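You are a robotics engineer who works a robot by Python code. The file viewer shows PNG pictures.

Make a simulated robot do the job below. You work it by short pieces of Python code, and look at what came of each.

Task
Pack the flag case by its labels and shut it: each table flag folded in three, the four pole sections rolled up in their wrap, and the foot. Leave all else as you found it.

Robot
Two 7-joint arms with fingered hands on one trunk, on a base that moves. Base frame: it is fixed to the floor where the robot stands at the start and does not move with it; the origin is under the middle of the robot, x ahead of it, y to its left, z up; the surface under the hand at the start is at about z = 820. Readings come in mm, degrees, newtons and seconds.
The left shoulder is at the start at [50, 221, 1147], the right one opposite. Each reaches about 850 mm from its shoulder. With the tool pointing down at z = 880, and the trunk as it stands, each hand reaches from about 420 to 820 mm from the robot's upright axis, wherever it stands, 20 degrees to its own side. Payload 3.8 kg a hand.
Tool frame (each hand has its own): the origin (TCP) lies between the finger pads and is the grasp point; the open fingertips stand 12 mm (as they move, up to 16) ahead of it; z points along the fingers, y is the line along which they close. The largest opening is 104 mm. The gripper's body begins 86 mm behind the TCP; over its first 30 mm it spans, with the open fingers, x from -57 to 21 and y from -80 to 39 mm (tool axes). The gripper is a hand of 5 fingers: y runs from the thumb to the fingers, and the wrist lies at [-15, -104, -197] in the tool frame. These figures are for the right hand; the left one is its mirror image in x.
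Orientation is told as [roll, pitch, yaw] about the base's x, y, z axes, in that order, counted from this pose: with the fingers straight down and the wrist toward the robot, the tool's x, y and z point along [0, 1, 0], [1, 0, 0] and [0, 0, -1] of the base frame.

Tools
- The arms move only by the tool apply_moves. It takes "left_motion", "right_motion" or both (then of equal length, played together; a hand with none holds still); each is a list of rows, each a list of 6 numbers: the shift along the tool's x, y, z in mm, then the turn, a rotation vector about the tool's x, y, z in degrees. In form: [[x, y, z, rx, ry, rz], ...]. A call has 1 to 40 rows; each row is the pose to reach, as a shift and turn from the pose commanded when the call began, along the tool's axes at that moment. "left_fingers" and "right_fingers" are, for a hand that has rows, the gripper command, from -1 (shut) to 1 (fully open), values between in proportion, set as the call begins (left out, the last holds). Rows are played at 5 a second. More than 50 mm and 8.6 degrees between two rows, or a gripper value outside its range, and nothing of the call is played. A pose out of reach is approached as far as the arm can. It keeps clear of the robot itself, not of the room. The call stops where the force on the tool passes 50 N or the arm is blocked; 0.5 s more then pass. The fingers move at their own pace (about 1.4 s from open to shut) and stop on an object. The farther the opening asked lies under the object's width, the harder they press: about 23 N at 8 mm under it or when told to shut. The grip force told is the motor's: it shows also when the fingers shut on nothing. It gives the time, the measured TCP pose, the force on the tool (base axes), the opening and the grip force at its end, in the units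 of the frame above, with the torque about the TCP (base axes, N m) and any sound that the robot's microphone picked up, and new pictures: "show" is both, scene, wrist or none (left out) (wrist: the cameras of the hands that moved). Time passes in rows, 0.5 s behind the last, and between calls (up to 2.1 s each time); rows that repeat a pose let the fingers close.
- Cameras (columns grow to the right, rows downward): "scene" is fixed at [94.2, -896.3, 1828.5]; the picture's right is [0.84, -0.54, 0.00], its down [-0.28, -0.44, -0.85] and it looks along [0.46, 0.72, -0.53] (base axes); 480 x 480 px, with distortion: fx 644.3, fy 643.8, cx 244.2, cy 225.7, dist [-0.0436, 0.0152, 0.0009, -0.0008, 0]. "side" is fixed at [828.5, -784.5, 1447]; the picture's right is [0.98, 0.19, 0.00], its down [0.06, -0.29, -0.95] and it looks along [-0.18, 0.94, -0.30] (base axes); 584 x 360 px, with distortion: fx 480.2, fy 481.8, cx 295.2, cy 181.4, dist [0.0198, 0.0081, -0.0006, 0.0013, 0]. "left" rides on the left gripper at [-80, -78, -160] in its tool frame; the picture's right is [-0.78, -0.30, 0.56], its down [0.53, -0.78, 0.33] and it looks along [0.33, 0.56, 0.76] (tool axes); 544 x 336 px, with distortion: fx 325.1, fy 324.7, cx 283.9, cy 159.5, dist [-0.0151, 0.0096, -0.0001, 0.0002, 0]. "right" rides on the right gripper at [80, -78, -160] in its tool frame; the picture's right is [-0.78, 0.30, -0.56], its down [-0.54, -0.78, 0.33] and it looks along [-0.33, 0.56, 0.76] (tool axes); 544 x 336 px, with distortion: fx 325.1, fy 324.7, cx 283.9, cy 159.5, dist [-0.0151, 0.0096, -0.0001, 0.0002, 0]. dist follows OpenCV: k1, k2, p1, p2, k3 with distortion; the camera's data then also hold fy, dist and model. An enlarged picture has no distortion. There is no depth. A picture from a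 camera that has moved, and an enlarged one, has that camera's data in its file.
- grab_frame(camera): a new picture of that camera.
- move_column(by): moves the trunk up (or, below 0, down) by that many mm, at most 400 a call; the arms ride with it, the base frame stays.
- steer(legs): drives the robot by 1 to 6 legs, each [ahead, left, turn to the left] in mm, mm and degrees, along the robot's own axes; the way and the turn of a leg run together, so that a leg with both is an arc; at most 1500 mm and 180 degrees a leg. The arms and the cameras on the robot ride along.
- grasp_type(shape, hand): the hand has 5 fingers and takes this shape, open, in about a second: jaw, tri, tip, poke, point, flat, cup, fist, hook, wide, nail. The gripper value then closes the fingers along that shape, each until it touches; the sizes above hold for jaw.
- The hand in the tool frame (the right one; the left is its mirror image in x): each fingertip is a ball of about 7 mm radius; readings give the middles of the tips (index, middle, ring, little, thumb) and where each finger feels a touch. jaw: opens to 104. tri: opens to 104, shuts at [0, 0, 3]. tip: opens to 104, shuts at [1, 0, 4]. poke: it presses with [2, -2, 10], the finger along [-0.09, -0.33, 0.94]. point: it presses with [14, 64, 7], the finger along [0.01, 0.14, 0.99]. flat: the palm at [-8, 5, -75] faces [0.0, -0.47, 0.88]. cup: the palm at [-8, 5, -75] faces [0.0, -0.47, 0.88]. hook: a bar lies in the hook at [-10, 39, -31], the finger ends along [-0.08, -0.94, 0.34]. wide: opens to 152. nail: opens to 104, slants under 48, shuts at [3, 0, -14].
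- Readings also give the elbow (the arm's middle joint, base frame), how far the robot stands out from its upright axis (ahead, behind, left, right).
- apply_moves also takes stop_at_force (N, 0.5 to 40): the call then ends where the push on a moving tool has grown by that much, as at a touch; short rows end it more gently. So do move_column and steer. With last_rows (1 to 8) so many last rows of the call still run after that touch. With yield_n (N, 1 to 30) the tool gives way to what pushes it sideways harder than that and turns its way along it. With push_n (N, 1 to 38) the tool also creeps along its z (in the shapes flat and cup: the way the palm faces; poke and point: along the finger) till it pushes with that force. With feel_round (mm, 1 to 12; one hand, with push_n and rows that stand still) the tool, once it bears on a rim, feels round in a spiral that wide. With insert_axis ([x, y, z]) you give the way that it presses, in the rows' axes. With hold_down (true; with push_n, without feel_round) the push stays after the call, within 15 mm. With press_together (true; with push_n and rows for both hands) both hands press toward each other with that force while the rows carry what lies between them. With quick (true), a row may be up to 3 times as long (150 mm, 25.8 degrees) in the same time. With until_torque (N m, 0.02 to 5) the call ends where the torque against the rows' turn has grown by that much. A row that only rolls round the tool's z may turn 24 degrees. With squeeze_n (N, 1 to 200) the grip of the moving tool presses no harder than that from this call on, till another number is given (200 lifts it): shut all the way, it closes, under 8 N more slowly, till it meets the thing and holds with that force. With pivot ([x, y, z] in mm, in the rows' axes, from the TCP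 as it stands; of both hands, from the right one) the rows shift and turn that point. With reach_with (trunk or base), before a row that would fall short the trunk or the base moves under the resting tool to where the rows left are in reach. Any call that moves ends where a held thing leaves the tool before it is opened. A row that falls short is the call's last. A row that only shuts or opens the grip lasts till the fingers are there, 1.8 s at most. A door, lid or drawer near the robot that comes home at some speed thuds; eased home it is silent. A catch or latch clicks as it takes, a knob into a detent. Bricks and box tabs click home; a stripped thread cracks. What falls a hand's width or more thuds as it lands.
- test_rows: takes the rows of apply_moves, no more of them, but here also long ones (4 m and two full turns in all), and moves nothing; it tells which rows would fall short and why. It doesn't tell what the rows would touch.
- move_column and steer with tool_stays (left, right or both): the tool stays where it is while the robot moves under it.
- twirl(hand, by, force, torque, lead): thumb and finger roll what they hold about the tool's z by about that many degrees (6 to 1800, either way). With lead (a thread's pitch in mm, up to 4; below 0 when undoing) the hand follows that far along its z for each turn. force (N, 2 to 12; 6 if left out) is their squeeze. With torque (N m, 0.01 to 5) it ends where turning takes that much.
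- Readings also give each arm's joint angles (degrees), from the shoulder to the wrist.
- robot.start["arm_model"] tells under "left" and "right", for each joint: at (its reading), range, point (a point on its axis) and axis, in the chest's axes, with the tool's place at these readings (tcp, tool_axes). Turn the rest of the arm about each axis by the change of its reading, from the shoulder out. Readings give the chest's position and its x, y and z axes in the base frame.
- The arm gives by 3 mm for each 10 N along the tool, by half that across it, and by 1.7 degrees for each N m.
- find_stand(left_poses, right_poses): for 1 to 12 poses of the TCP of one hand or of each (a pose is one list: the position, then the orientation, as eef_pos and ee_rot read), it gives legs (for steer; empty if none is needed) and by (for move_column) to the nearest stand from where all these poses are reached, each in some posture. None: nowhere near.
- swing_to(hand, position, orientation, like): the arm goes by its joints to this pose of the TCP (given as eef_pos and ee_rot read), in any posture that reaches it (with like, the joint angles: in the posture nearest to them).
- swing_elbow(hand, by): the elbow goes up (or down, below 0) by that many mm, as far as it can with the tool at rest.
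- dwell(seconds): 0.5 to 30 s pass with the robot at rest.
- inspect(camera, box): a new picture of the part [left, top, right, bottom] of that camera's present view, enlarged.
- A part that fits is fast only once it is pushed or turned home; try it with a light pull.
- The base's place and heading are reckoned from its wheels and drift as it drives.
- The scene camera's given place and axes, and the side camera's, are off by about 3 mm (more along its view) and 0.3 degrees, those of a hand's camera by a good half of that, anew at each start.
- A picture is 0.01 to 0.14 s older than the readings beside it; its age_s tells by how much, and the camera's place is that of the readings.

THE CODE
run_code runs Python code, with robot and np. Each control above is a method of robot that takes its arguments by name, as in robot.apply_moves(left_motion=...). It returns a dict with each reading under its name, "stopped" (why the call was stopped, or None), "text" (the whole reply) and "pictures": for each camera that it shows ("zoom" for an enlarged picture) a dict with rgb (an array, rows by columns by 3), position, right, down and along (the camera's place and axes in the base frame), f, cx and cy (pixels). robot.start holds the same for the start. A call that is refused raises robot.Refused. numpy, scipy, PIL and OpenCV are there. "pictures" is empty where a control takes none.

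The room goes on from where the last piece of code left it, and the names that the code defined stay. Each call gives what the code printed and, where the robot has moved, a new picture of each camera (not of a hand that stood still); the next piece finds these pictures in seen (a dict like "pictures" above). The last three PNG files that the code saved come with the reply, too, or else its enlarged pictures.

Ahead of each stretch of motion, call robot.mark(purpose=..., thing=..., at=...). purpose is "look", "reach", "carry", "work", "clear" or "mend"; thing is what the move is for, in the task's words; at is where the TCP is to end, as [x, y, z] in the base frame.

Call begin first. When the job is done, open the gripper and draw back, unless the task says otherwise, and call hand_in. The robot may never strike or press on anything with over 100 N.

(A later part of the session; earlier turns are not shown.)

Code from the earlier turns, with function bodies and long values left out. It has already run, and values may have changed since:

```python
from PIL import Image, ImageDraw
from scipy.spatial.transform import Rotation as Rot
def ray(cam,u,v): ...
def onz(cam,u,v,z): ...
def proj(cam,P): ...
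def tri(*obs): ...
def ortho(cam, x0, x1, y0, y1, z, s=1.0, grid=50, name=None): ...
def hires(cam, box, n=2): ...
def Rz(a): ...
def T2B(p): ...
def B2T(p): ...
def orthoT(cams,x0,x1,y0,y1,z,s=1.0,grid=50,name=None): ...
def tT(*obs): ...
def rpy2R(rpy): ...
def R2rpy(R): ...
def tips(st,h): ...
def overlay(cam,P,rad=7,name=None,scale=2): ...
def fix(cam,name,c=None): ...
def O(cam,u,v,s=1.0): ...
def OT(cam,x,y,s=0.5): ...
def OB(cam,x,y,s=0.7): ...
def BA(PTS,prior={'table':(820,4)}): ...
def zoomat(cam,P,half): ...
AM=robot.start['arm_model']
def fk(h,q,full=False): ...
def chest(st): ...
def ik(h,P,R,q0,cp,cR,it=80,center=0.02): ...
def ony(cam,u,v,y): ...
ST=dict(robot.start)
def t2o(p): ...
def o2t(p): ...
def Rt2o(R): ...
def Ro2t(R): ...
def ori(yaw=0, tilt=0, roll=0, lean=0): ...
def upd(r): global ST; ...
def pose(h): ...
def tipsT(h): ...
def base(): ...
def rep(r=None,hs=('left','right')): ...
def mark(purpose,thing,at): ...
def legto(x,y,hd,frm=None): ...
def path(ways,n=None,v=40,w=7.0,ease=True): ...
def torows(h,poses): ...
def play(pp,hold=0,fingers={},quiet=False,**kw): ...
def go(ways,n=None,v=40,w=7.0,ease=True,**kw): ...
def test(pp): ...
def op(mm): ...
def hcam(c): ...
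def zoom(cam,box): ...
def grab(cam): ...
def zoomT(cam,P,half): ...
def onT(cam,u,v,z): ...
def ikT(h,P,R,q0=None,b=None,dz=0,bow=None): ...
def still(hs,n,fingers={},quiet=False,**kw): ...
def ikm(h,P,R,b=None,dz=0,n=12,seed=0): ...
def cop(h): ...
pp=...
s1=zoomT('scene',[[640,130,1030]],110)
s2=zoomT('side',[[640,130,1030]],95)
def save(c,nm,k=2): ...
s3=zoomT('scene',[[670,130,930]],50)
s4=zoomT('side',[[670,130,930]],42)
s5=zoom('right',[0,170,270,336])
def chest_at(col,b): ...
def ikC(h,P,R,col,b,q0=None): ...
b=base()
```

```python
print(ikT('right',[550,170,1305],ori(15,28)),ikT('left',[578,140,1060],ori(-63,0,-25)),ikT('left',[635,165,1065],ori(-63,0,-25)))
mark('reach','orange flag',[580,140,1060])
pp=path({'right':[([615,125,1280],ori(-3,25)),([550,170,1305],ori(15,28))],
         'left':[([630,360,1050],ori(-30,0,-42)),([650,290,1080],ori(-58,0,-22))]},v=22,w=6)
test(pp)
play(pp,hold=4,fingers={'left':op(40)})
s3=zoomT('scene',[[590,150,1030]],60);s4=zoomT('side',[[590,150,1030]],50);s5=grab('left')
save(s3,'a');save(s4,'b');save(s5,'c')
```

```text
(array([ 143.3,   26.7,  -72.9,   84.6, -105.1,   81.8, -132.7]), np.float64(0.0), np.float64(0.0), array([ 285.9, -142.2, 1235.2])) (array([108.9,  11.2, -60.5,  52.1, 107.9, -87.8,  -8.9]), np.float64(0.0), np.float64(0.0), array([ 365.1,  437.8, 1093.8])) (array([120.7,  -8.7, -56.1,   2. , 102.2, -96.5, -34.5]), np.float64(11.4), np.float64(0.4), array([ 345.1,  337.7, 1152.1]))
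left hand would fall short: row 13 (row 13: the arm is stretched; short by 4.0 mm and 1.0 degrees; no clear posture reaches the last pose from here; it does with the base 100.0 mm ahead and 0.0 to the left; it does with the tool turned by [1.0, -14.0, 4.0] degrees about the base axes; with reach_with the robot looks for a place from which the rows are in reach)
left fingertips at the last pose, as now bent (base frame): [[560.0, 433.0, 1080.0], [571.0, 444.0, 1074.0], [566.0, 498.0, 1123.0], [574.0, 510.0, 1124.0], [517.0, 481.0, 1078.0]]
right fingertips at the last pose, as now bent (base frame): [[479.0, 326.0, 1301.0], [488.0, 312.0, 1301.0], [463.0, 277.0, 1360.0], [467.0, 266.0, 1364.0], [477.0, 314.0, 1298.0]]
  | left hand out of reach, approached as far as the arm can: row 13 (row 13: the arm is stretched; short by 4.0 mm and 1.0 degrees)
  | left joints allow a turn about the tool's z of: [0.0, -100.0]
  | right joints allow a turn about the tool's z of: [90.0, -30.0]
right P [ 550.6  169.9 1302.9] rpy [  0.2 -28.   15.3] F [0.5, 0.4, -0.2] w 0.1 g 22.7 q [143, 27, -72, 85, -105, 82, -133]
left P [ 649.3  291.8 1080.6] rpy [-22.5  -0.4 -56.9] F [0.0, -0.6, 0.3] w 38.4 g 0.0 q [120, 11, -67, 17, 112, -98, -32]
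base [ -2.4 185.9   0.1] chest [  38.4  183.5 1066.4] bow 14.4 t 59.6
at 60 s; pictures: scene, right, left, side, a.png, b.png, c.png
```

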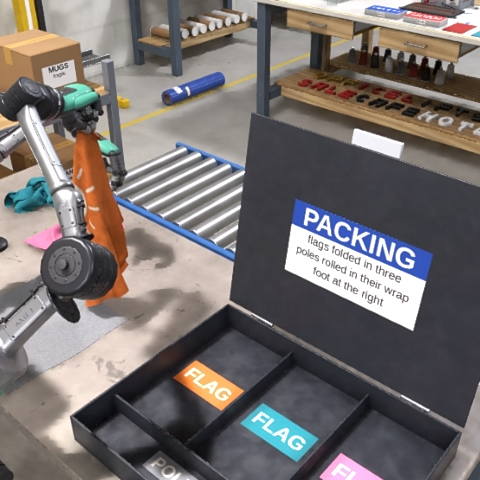

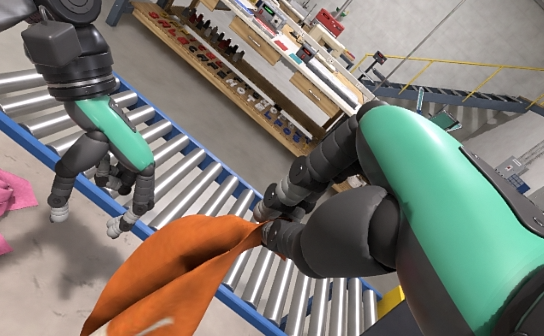

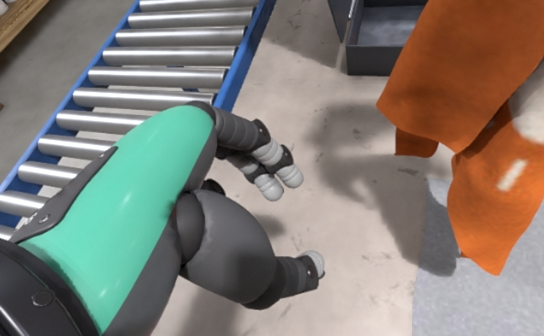

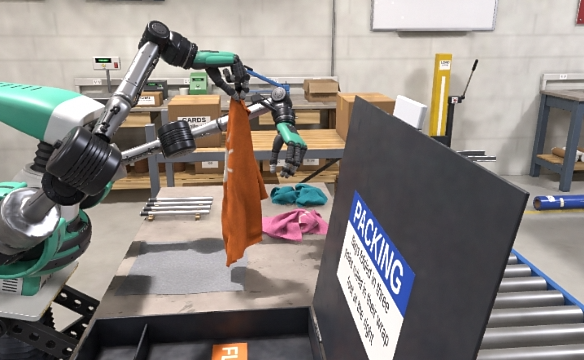

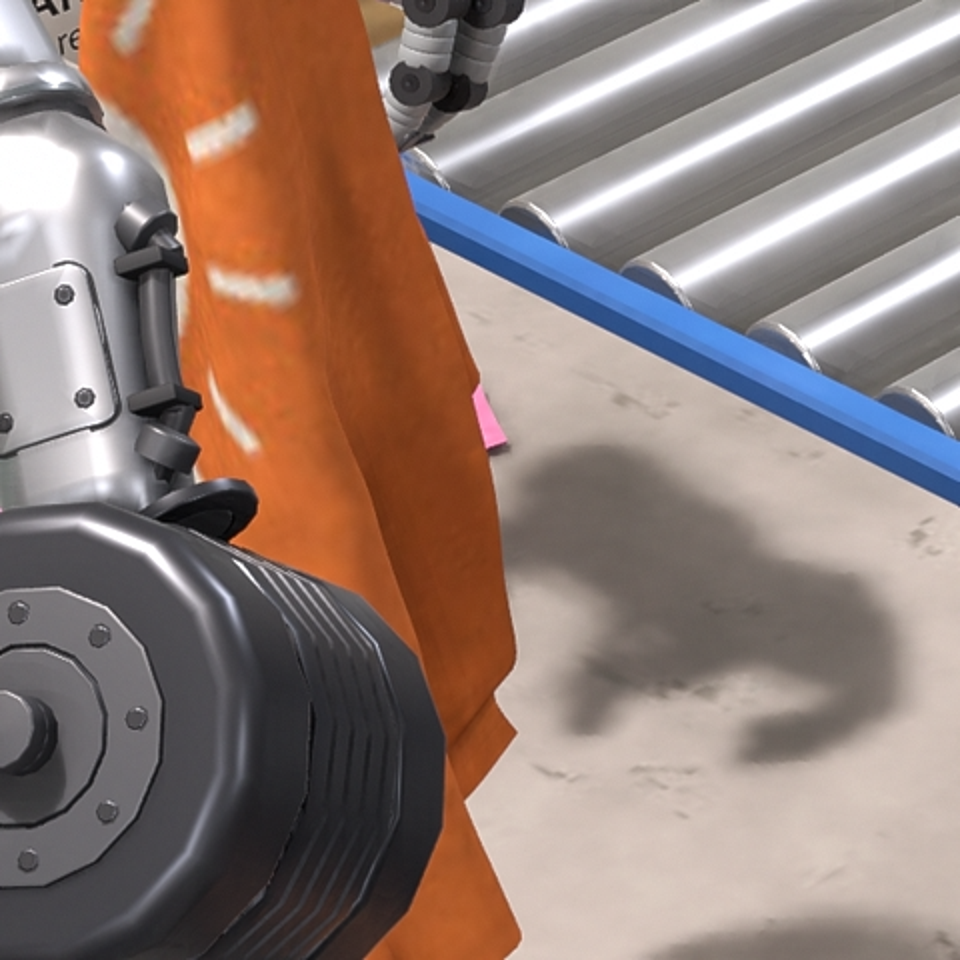

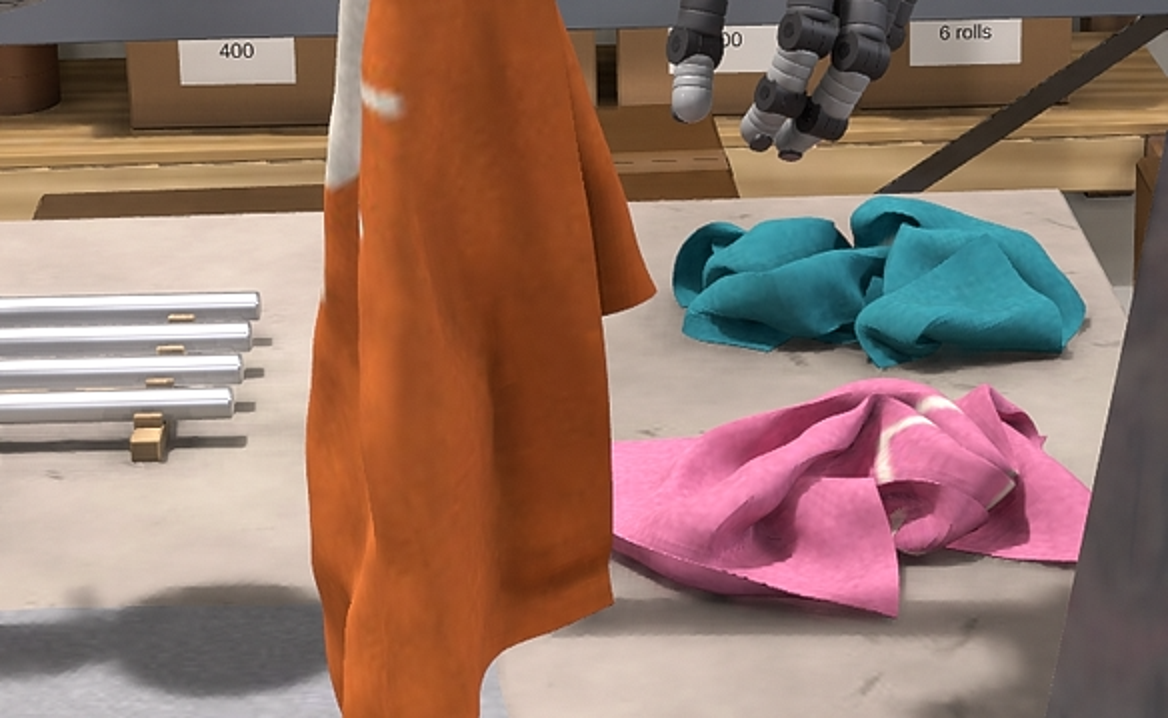

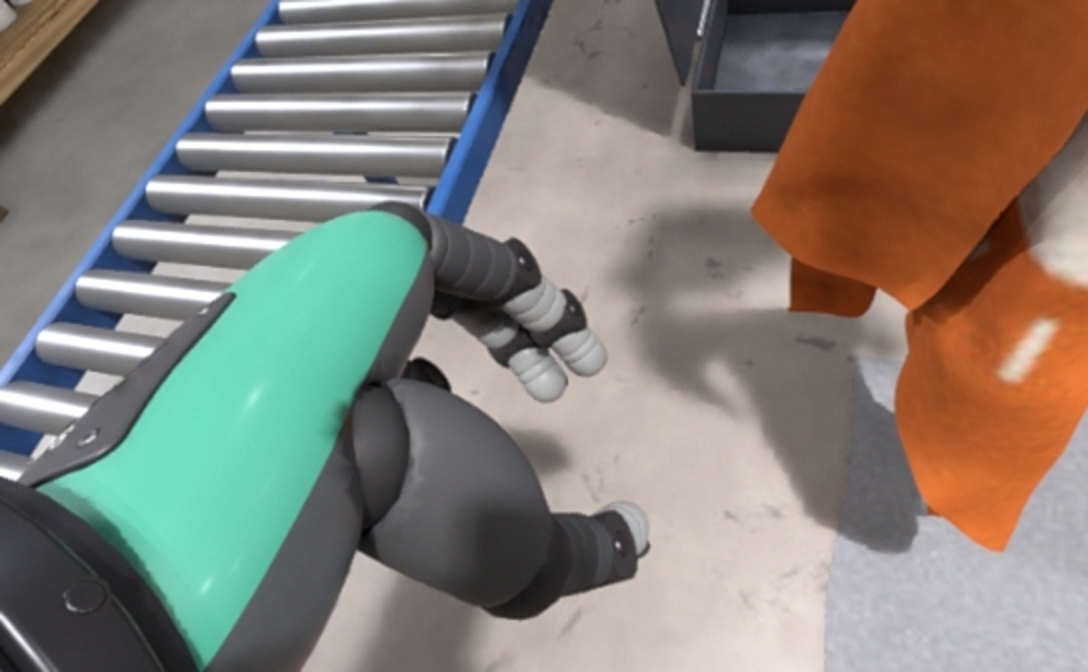

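```python
print('O2 L+side',tT((s5,752/2,212/2),(s4,656/2,292/2)),'scene+side',tT((s3,480/2,385/2),(s4,656/2,292/2)))
print('thumb side',proj(s4,T2B(tipsT('left')[[4,0,1]]))*2)
s6=zoom('left',[330,20,544,170]);save(s6,'a')
O2=tT((s5,752/2,212/2),(s4,656/2,292/2))[0]
for z in(O2[2]-4,O2[2],O2[2]+4): print(z,[onT(s5,u/2,v/2,z).round() for u,v in[(752,212),(795,258),(875,288),(910,310)]],onT(s4,603/2,316/2,z).round())
print('O4',tT((s5,790/2,311/2),(s4,613/2,604/2)))
```

```text
O2 L+side (array([ 612.4,  174.7, 1046.4]), [1.5, 1.5]) scene+side (array([ 613.1,  176.6, 1044.2]), [1.8, 1.8])
thumb side [[690.9  99.1]
 [759.6 128.7]
 [793.1 135. ]]
1042.4 [array([ 611.,  171., 1042.]), array([ 592.,  193., 1042.]), array([ 563.,  204., 1042.]), array([ 552.,  212., 1042.])] [ 595.  163. 1042.]
1046.4 [array([ 611.,  175., 1046.]), array([ 592.,  196., 1046.]), array([ 564.,  206., 1046.]), array([ 552.,  214., 1046.])] [ 595.  151. 1046.]
1050.4 [array([ 611.,  178., 1050.]), array([ 592.,  199., 1050.]), array([ 565.,  209., 1050.]), array([ 553.,  217., 1050.])] [ 594.  140. 1050.]
O4 (array([593.7, 151.8, 937.8]), [2.1, 2.1])
at 62 s; pictures: a.png
```

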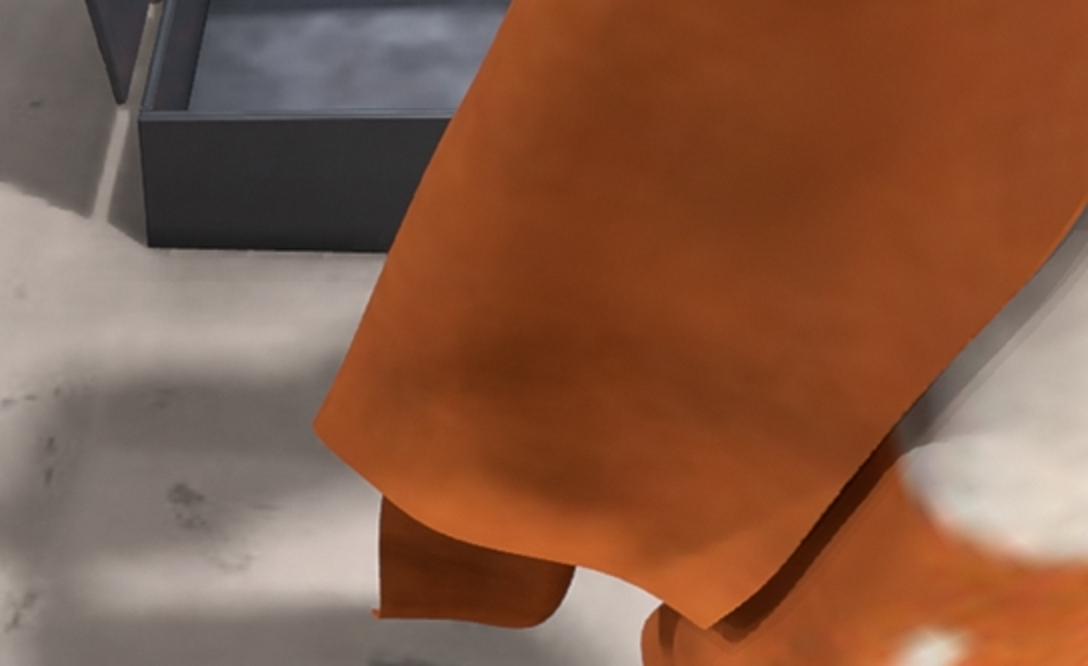

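```python
def goc(ways,**kw):
    pk={k:kw.pop(k) for k in('n','v','w','ease') if k in kw}
    pp=path(ways,**pk)
    t=robot.test_rows(**{h+'_motion':torows(h,l) for h,l in pp.items()})['text']
    if not t.startswith('every row'):
        print('NOT PLAYED:',t.split('\n')[0][:600]);return None
    return play(pp,**kw)
mark('reach','orange flag',[548,222,1061])
goc({'right':[([510,190,1303],ori(38,32))],'left':[([608,212,1072],ori(-92,0,0,-12))]},v=15,w=5,hold=4,fingers={'left':op(26)})
s3=zoomT('scene',[[560,200,1050]],50);s4=zoomT('side',[[560,200,1050]],40);s5=zoom('left',[220,80,460,300])
save(s3,'a');save(s4,'b');save(s5,'c')
```

```text
NOT PLAYED: left hand would fall short: row 4, 5, 6, 7, 8, 9, 10 (row 4: the arm is stretched; short by 5.0 mm and 2.0 degrees; no clear posture reaches the last pose from here; it does with the base 100.0 mm ahead and 0.0 to the left; it does with the tool turned by [7.0, -29.0, 0.0] degrees about the base axes; with reach_with the robot looks for a place from which the rows are in reach)
at 62 s; pictures: scene, side, a.png, b.png, c.png
```

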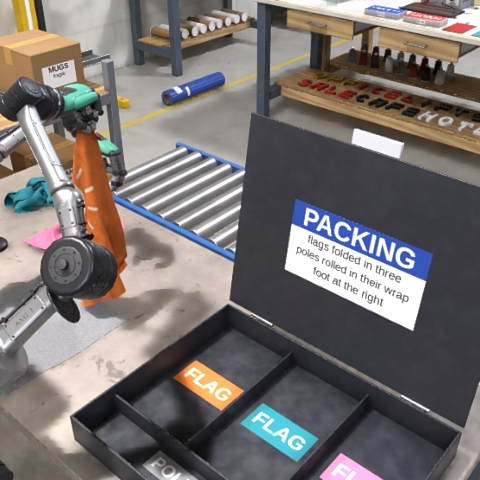

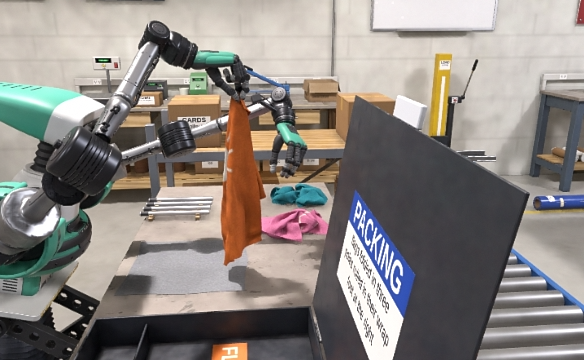

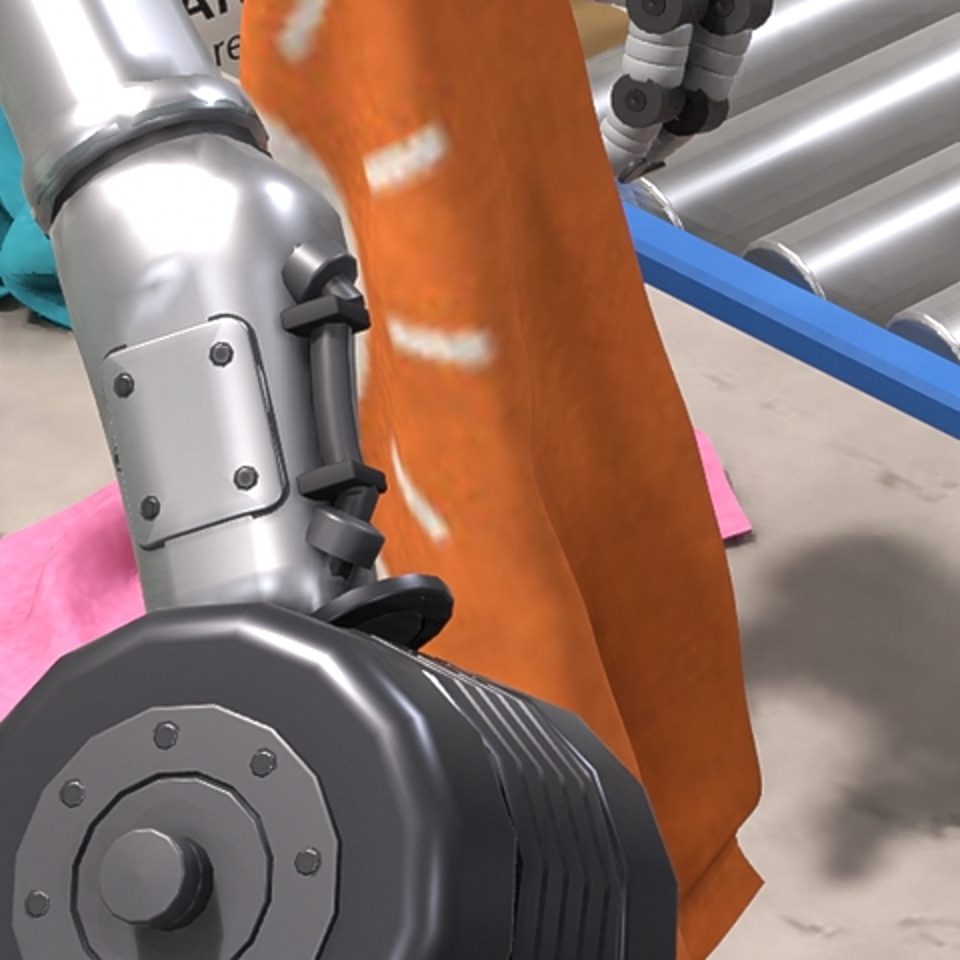

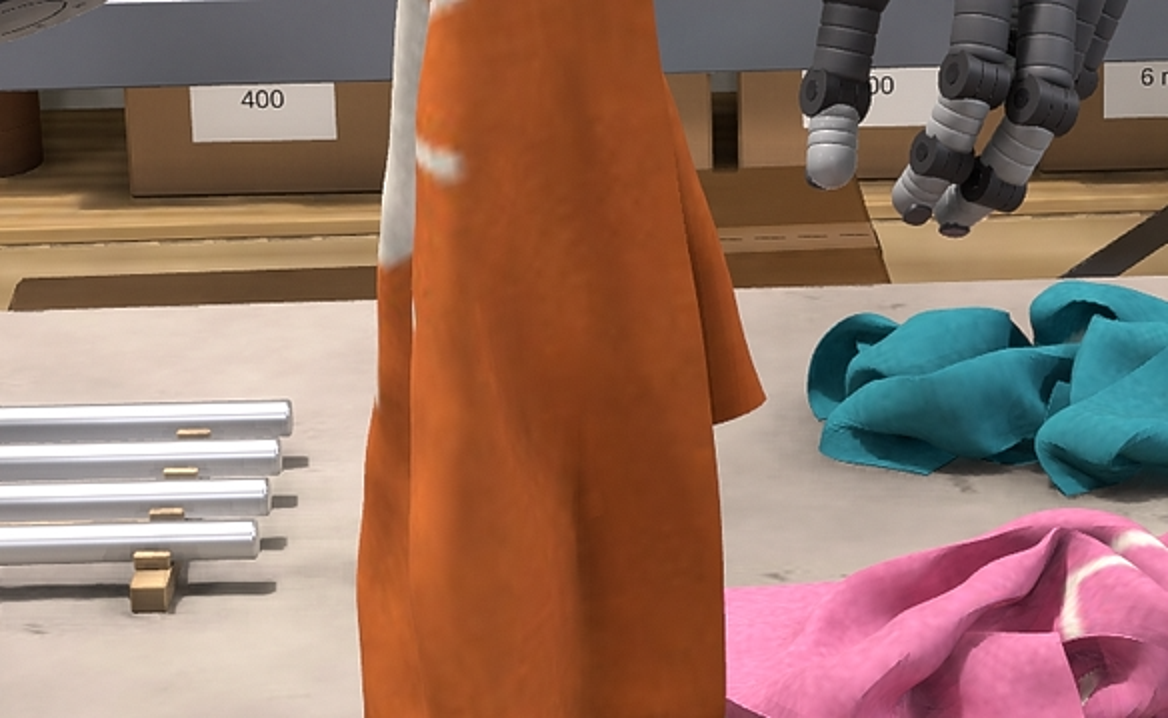

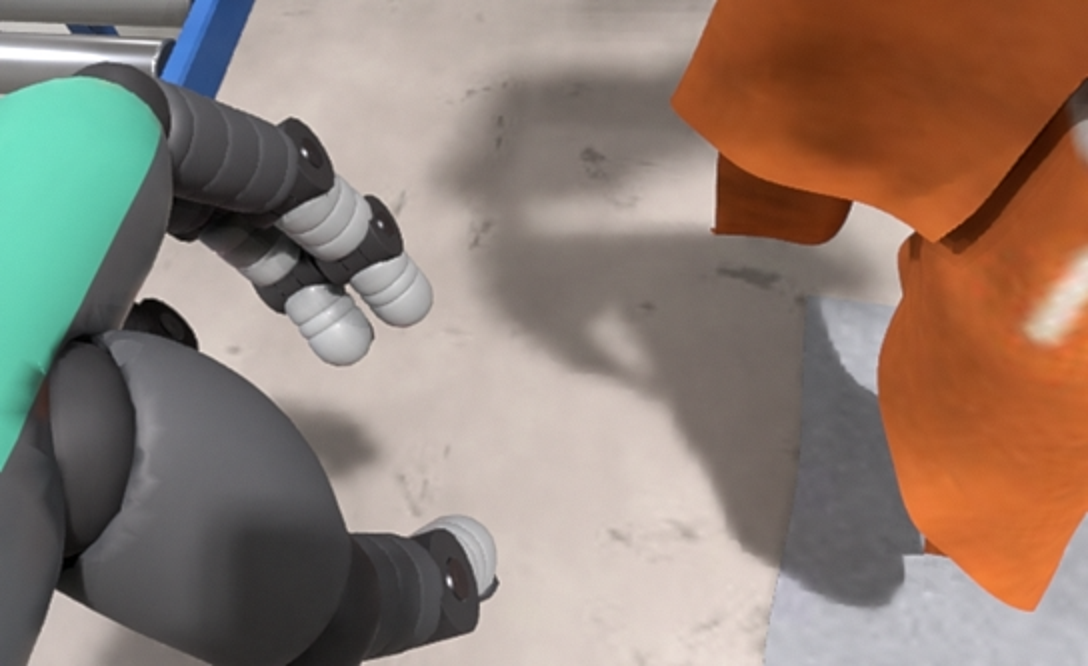

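```python
def reach(h,P,R):
    cp,cR=chest(ST);sh=o2t(cp+cR@np.array(AM[h]['point'][1]));w=np.array(P)+R@np.array([15 if h=='left' else -15,-104,-197]);return round(float(np.linalg.norm(w-sh)))
print(reach('left',*pose('left')),reach('left',[608,212,1072],ori(-92,0,0,-12)))
Rl=ori(-85,12,0,-8);print(reach('left',[595,222,1068],Rl))
goc({'right':[([525,180,1303],ori(25,30)),([500,200,1303],ori(38,32))],'left':[([622,262,1076],ori(-70,6,0,-13)),([595,222,1068],Rl)]},v=15,w=5,hold=4,fingers={'left':op(28)})
s3=zoomT('scene',[[560,200,1050]],50);s4=zoomT('side',[[560,200,1050]],40);s5=zoom('left',[220,80,460,300])
save(s3,'a');save(s4,'b');save(s5,'c')
```

```text
624 632
576
  | left_mean force: [0.03, -0.43, 0.2]
  | right_mean force: [-0.24, -0.01, -0.39]
  | left joints allow a turn about the tool's z of: [20.0, -100.0]
  | right joints allow a turn about the tool's z of: [120.0, -20.0]
right P [ 498.1  200.7 1303.4] rpy [  0.1 -32.1  37.9] F [-0.2, -0.5, 0.3] w 0.1 g 23.4 q [135, 33, -62, 94, -96, 72, -145]
left P [ 593.6  224.  1067.2] rpy [ -8.3 -10.9 -83.4] F [0.1, 0.3, -0.6] w 26.7 g 0.1 q [110, 23, -63, 56, 118, -88, -41]
base [ -2.5 185.8   0.1] chest [  38.5  183.4 1066. ] bow 14.5 t 66.8
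at 67 s; pictures: scene, right, left, side, a.png, b.png, c.png
```

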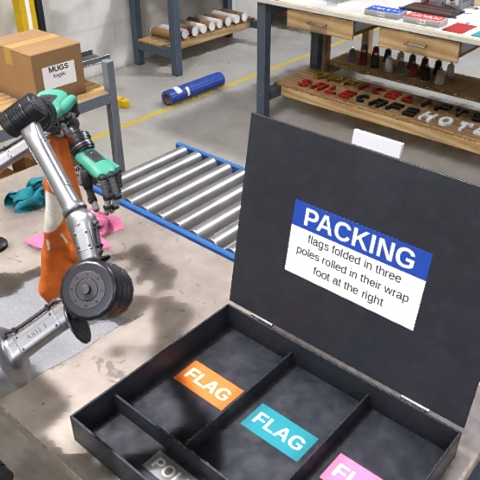

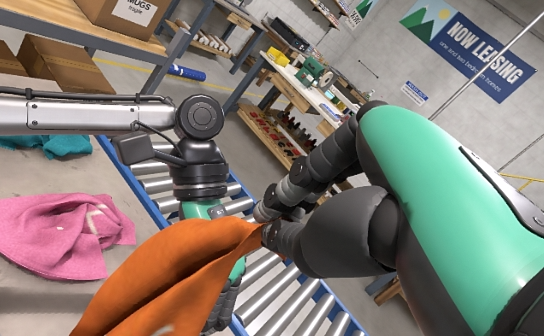

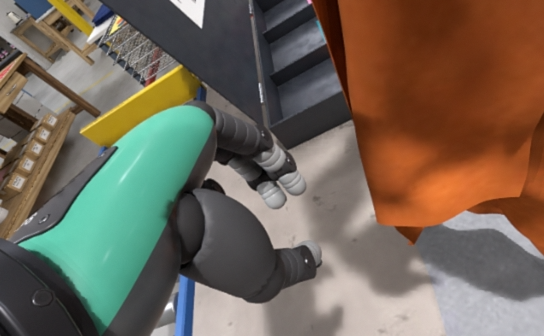

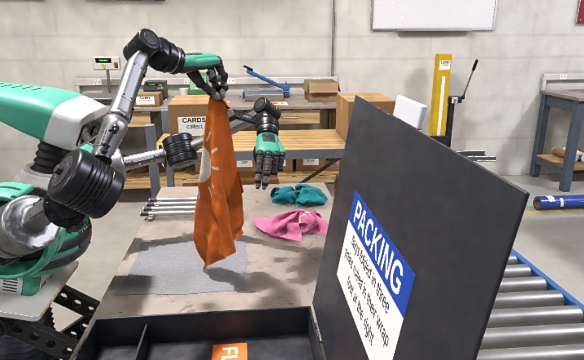

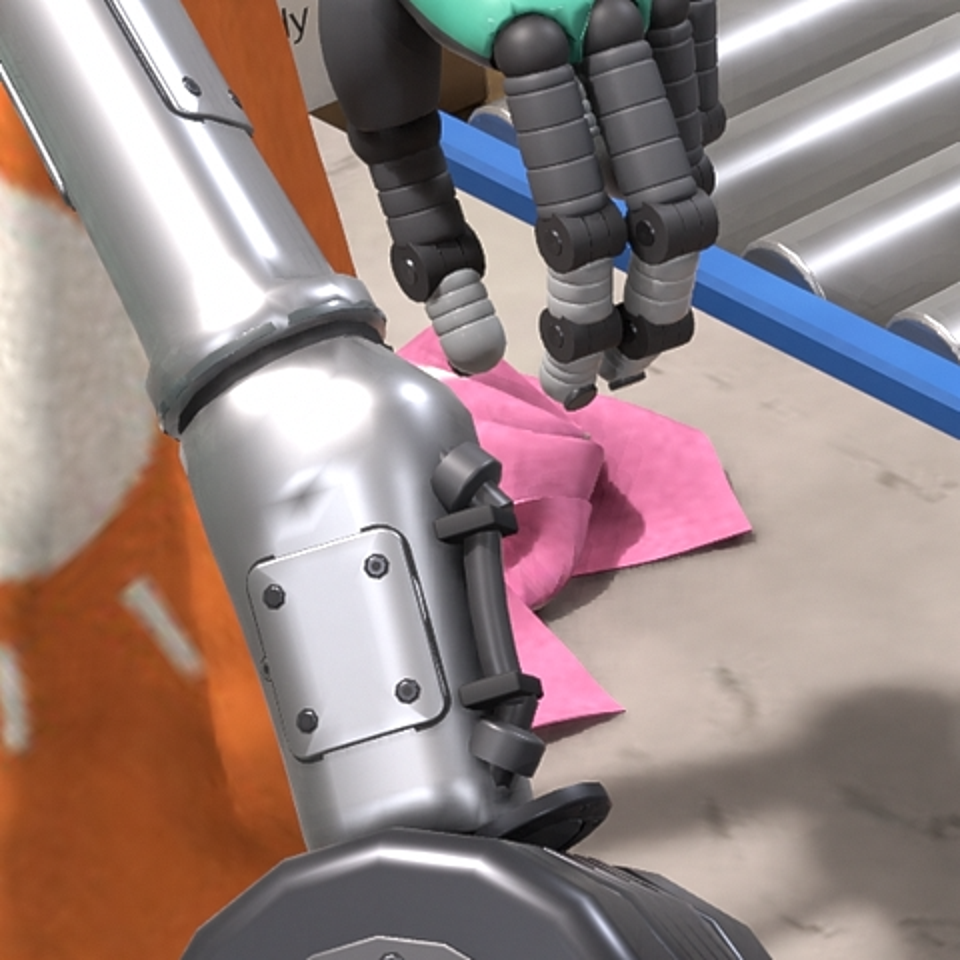

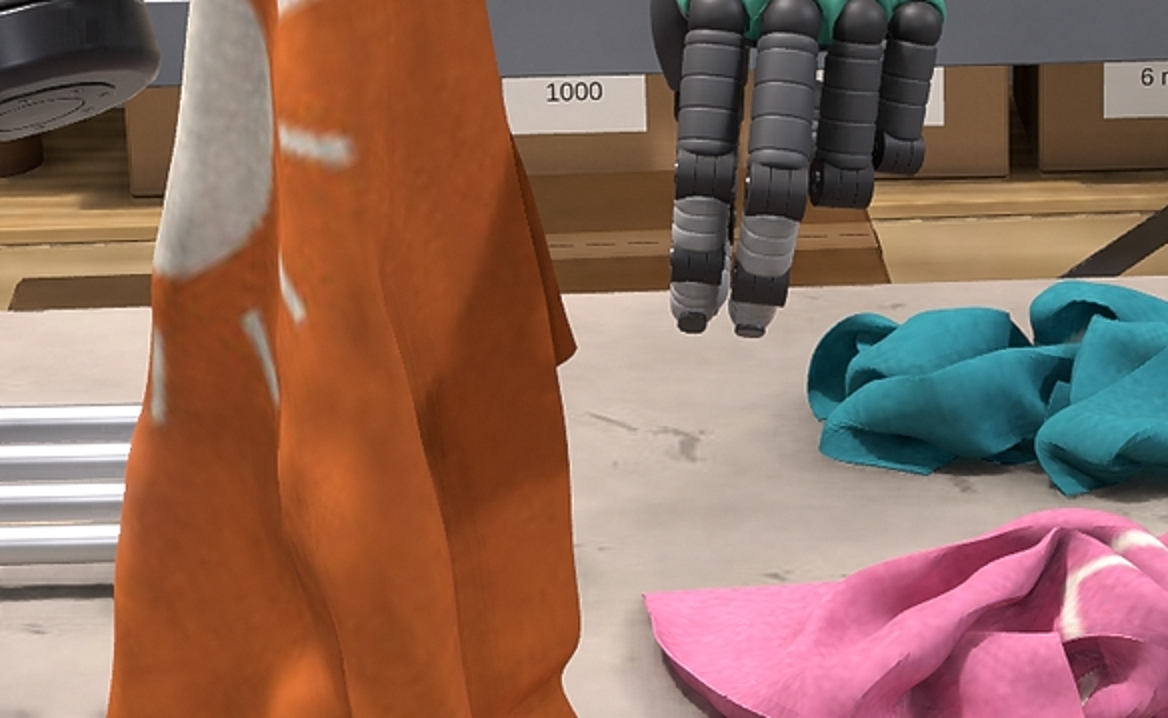

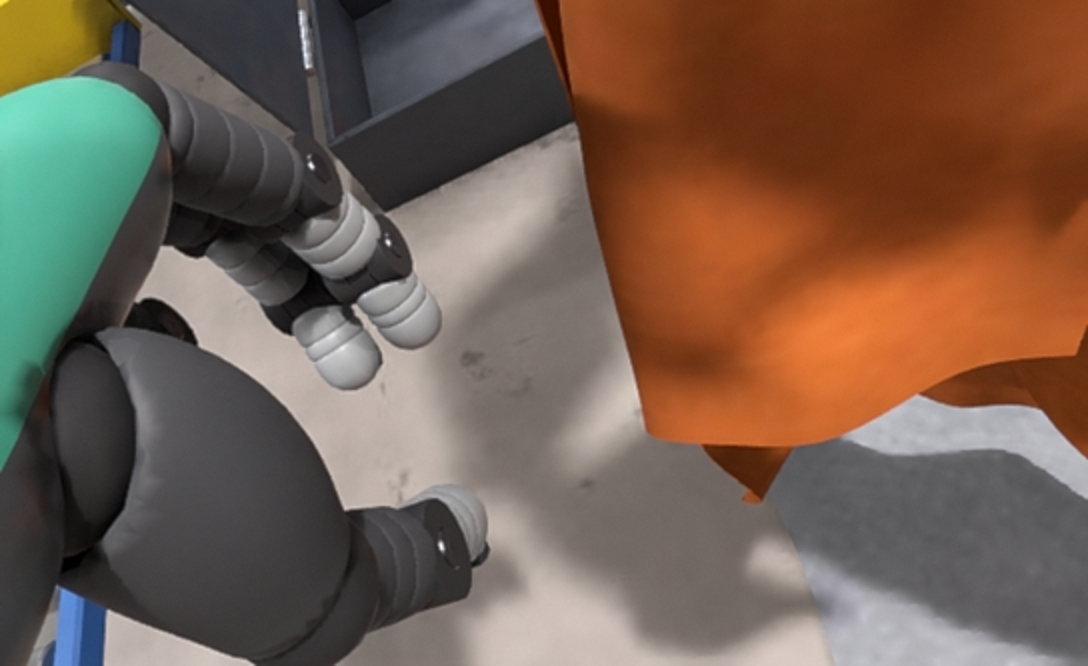

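```python
O2,e=tT((s5,647/2,433/2),(s4,577/2,349/2));print(O2,e)
tl=tipsT('left');print(tl[[0,1,4]])
print('side',proj(s4,T2B(tl[[0,1]]))*2,'scene',proj(s3,T2B(tl[[0,1,4]]))*2,'left',proj(s5,T2B(tl[[0,1,4]]))*2)
for z in(O2[2]-3,O2[2],O2[2]+3): print(z,[onT(s5,u/2,v/2,z).round() for u,v in[(647,433),(720,444),(815,443),(920,395),(1078,352)]])
print('O4',tT((s5,742/2,500/2),(s4,578/2,716/2)))
for z in(1080,1110,1140): print('edge',[onT(s5,u/2,v/2,z).round() for u,v in[(620,300),(590,190),(570,90)]])
print([ (z,B2T(ony(s4,0,0,0))) for z in []])
```

```text
[ 552.5  232.7 1044.2] [2.0, 2.0]
[[ 587.5  202.6 1068.7]
 [ 604.5  202.9 1065.9]
 [ 590.9  245.3 1059.9]]
side [[689.5 298.4]
 [749.1 305.8]] scene [[558.2 373. ]
 [614.2 355.7]
 [464.3 340.3]] left [[399.3 319.1]
 [336.2 356.4]
 [434.9 531.4]]
1041.2 [array([ 551.,  231., 1041.]), array([ 539.,  238., 1041.]), array([ 523.,  244., 1041.]), array([ 504.,  242., 1041.]), array([ 480.,  244., 1041.])]
1044.2 [array([ 550.,  233., 1044.]), array([ 538.,  240., 1044.]), array([ 523.,  245., 1044.]), array([ 504.,  243., 1044.]), array([ 480.,  245., 1044.])]
1047.2 [array([ 550.,  234., 1047.]), array([ 538.,  241., 1047.]), array([ 523.,  247., 1047.]), array([ 505.,  245., 1047.]), array([ 481.,  246., 1047.])]
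O4 (array([549.1, 206.3, 938.9]), [2.6, 2.6])
edge [array([ 542.,  227., 1080.]), array([ 541.,  201., 1080.]), array([ 538.,  174., 1080.])]
edge [array([ 539.,  248., 1110.]), array([ 537.,  228., 1110.]), array([ 535.,  207., 1110.])]
edge [array([ 535.,  269., 1140.]), array([ 534.,  255., 1140.]), array([ 532.,  239., 1140.])]
[]
at 67 s; pictures: none, as the robot has not moved
```

```python
Rl=ori(-90,8,0,-22)
goc({'left':[([572,239,1065],ori(-88,10,0,-15)),([535,241,1063],Rl)]},v=12,w=4,hold=1)
s4=zoomT('side',[[540,230,1060]],30);s5=zoom('left',[220,130,420,300])
save(s4,'b');save(s5,'c')
```

```text
| left joints allow a turn about the tool's z of: [30.0, -100.0]
left P [ 535.7  240.5 1063.6] rpy [-22.1  -7.4 -86.8] F [-0.7, 0.3, -0.3] w 26.7 g 0.0 q [108, 26, -63, 61, 126, -98, -33]
base [ -2.5 185.8   0.1] chest [  38.3  183.4 1066.4] bow 14.4 t 71.5
at 72 s; pictures: scene, left, side, b.png, c.png
```

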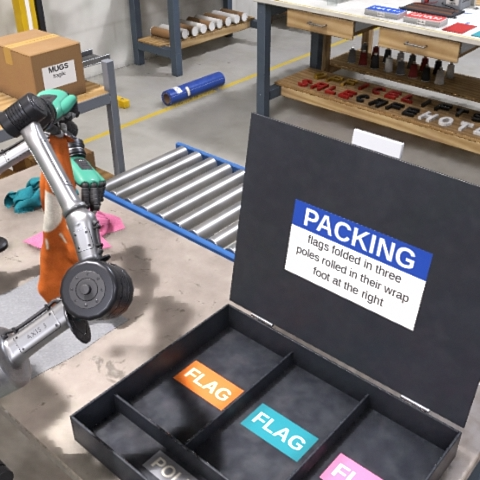

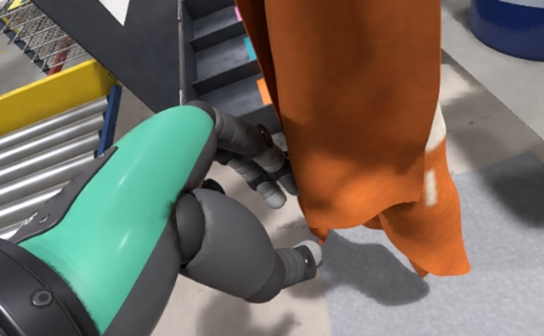

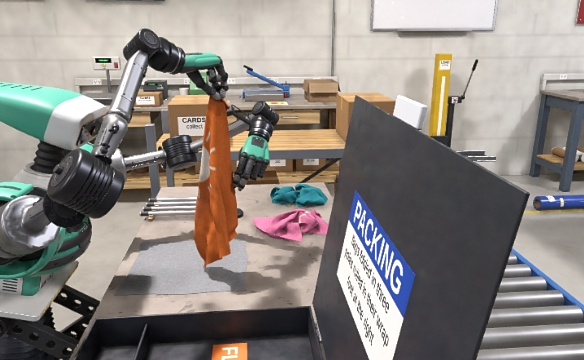

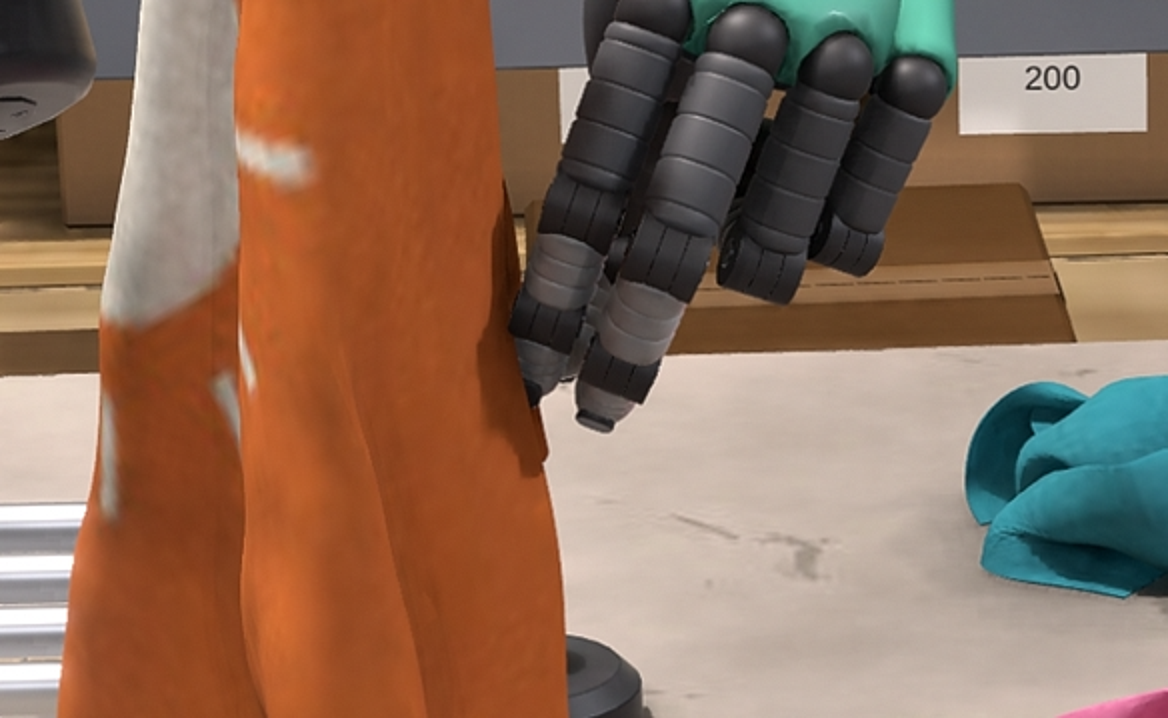

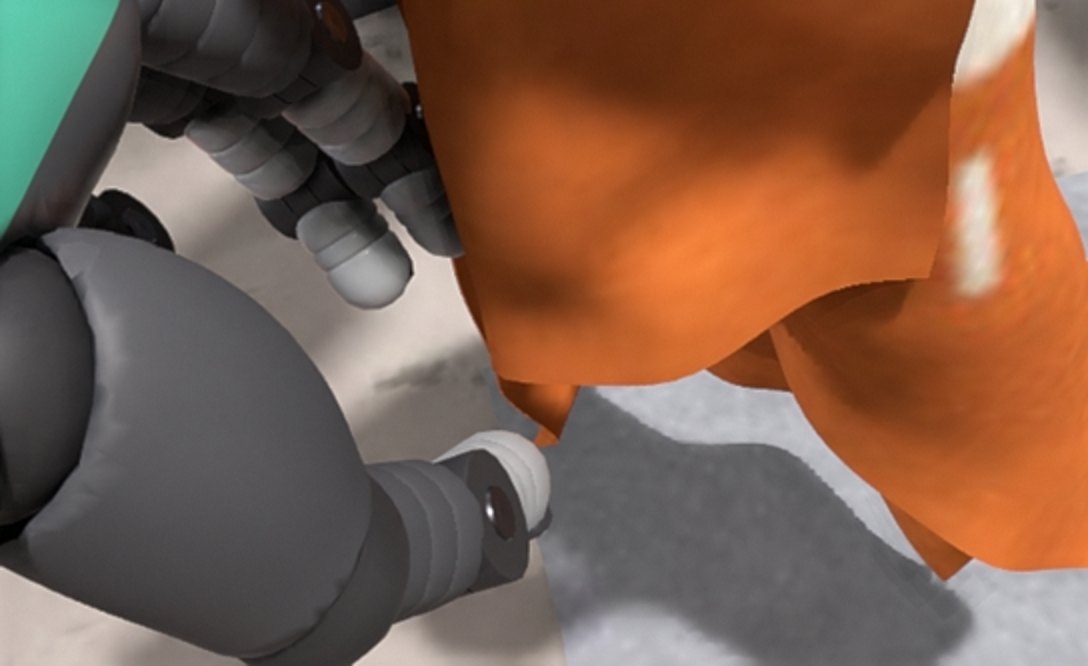

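```python
print('O2',tT((s5,497/2,377/2),(s4,549/2,458/2)))
print(tipsT('left')[[0,1,4]])
s6=zoomT('side',[[530,200,960]],45);s7=grab('left');s8=zoomT('scene',[[540,220,1050]],30)
save(s6,'a');save(s8,'b')
print('O4 ray',[onT(s5,535/2,447/2,z) for z in(935,940)])
print('panel edge ray',[onT(s5,456/2,265/2,z).round() for z in(1000,1020,1040,1060)])
```

```text
O2 (array([ 528.9,  235.2, 1037.7]), [1.3, 1.3])
[[ 528.   219.7 1066. ]
 [ 543.8  218.6 1059.1]
 [ 533.5  262.3 1057.8]]
O4 ray [array([530.3, 200.5, 935. ]), array([530.1, 202.8, 940. ])]
panel edge ray [array([ 531.,  186., 1000.]), array([ 530.,  199., 1020.]), array([ 529.,  213., 1040.]), array([ 527.,  226., 1060.])]
at 72 s; pictures: a.png, b.png
```

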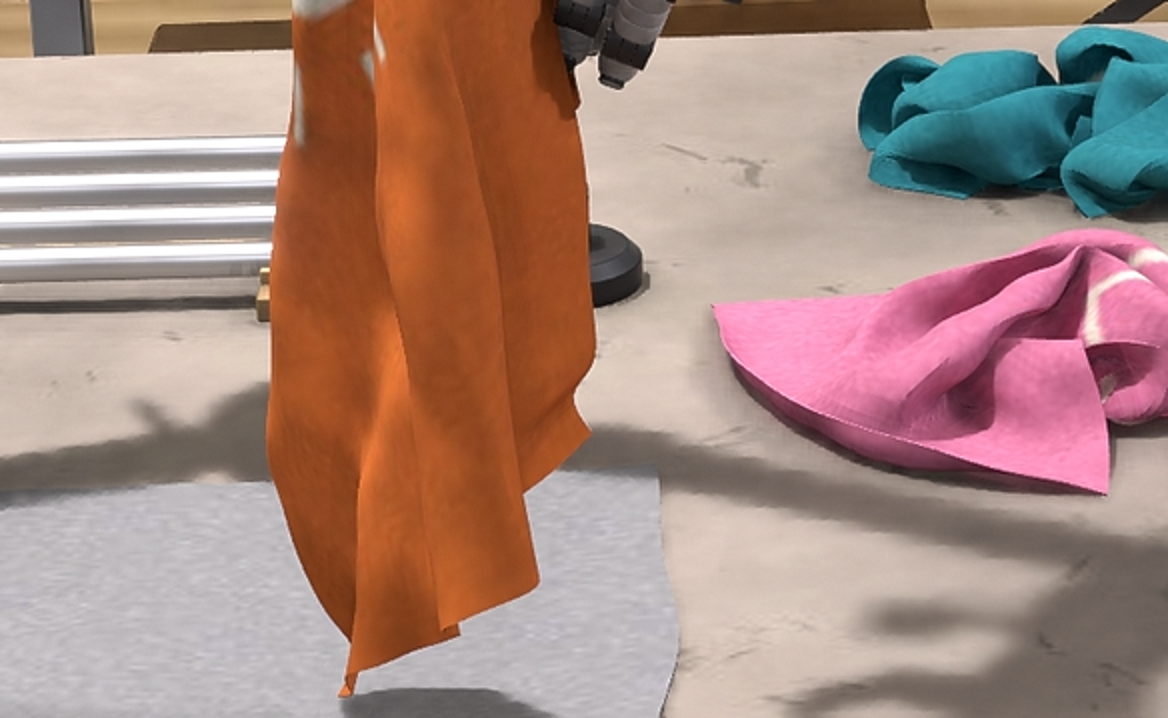

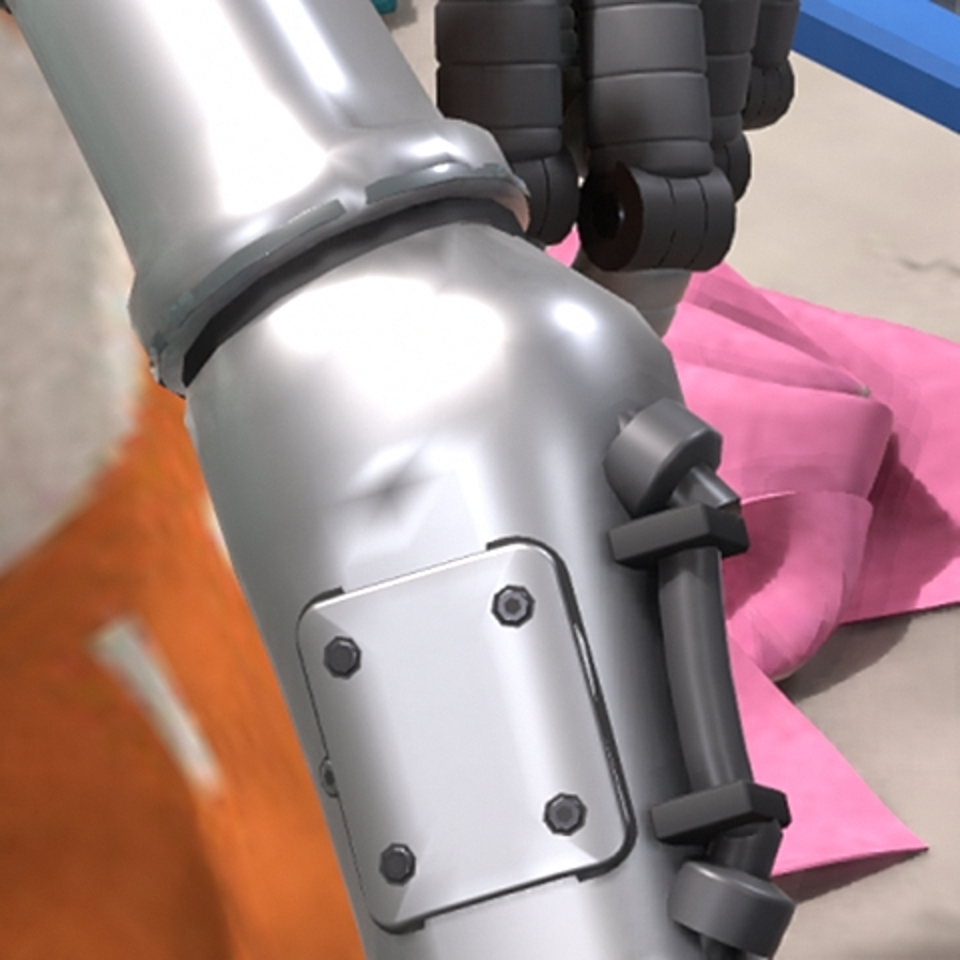

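```python
rep(None)
Rl=ori(-90,22,0,-22)
goc({'left':[([534,249,1060],Rl)]},n=4,hold=4)
print(tipsT('left')[[0,1,4]])
s4=zoomT('side',[[540,230,1060]],30);s5=zoom('left',[220,130,420,300])
save(s4,'b');save(s5,'c')
```

```text
left P [ 535.7  240.5 1063.6] rpy [-22.1  -7.4 -86.8] F [-0.7, 0.3, -0.3] w 26.7 g 0.0 q [108, 26, -63, 61, 126, -98, -33]
right P [ 498.2  200.6 1303.4] rpy [  0.1 -32.1  37.9] F [-0.4, 0.0, -0.1] w 0.1 g 23.1 q [135, 33, -62, 94, -96, 72, -145]
base [ -2.5 185.8   0.1] chest [  38.3  183.4 1066.4] bow 14.4 t 71.5
  | left_mean force: [0.35, 0.0, -0.06]
  | right_mean force: [0.01, 0.07, -0.2]
  | left joints allow a turn about the tool's z of: [40.0, -170.0]
left P [ 532.7  248.2 1059.9] rpy [-24.  -20.4 -81.5] F [1.0, -0.6, -0.4] w 26.7 g 0.1 q [99, 34, -57, 70, 131, -88, -33]
base [ -2.5 185.8   0.1] chest [  38.3  183.4 1066.4] bow 14.4 t 74.8
[[ 526.7  227.9 1067.1]
 [ 542.6  226.5 1060.4]
 [ 528.6  267.9 1049.3]]
at 75 s; pictures: scene, left, side, b.png, c.png
```

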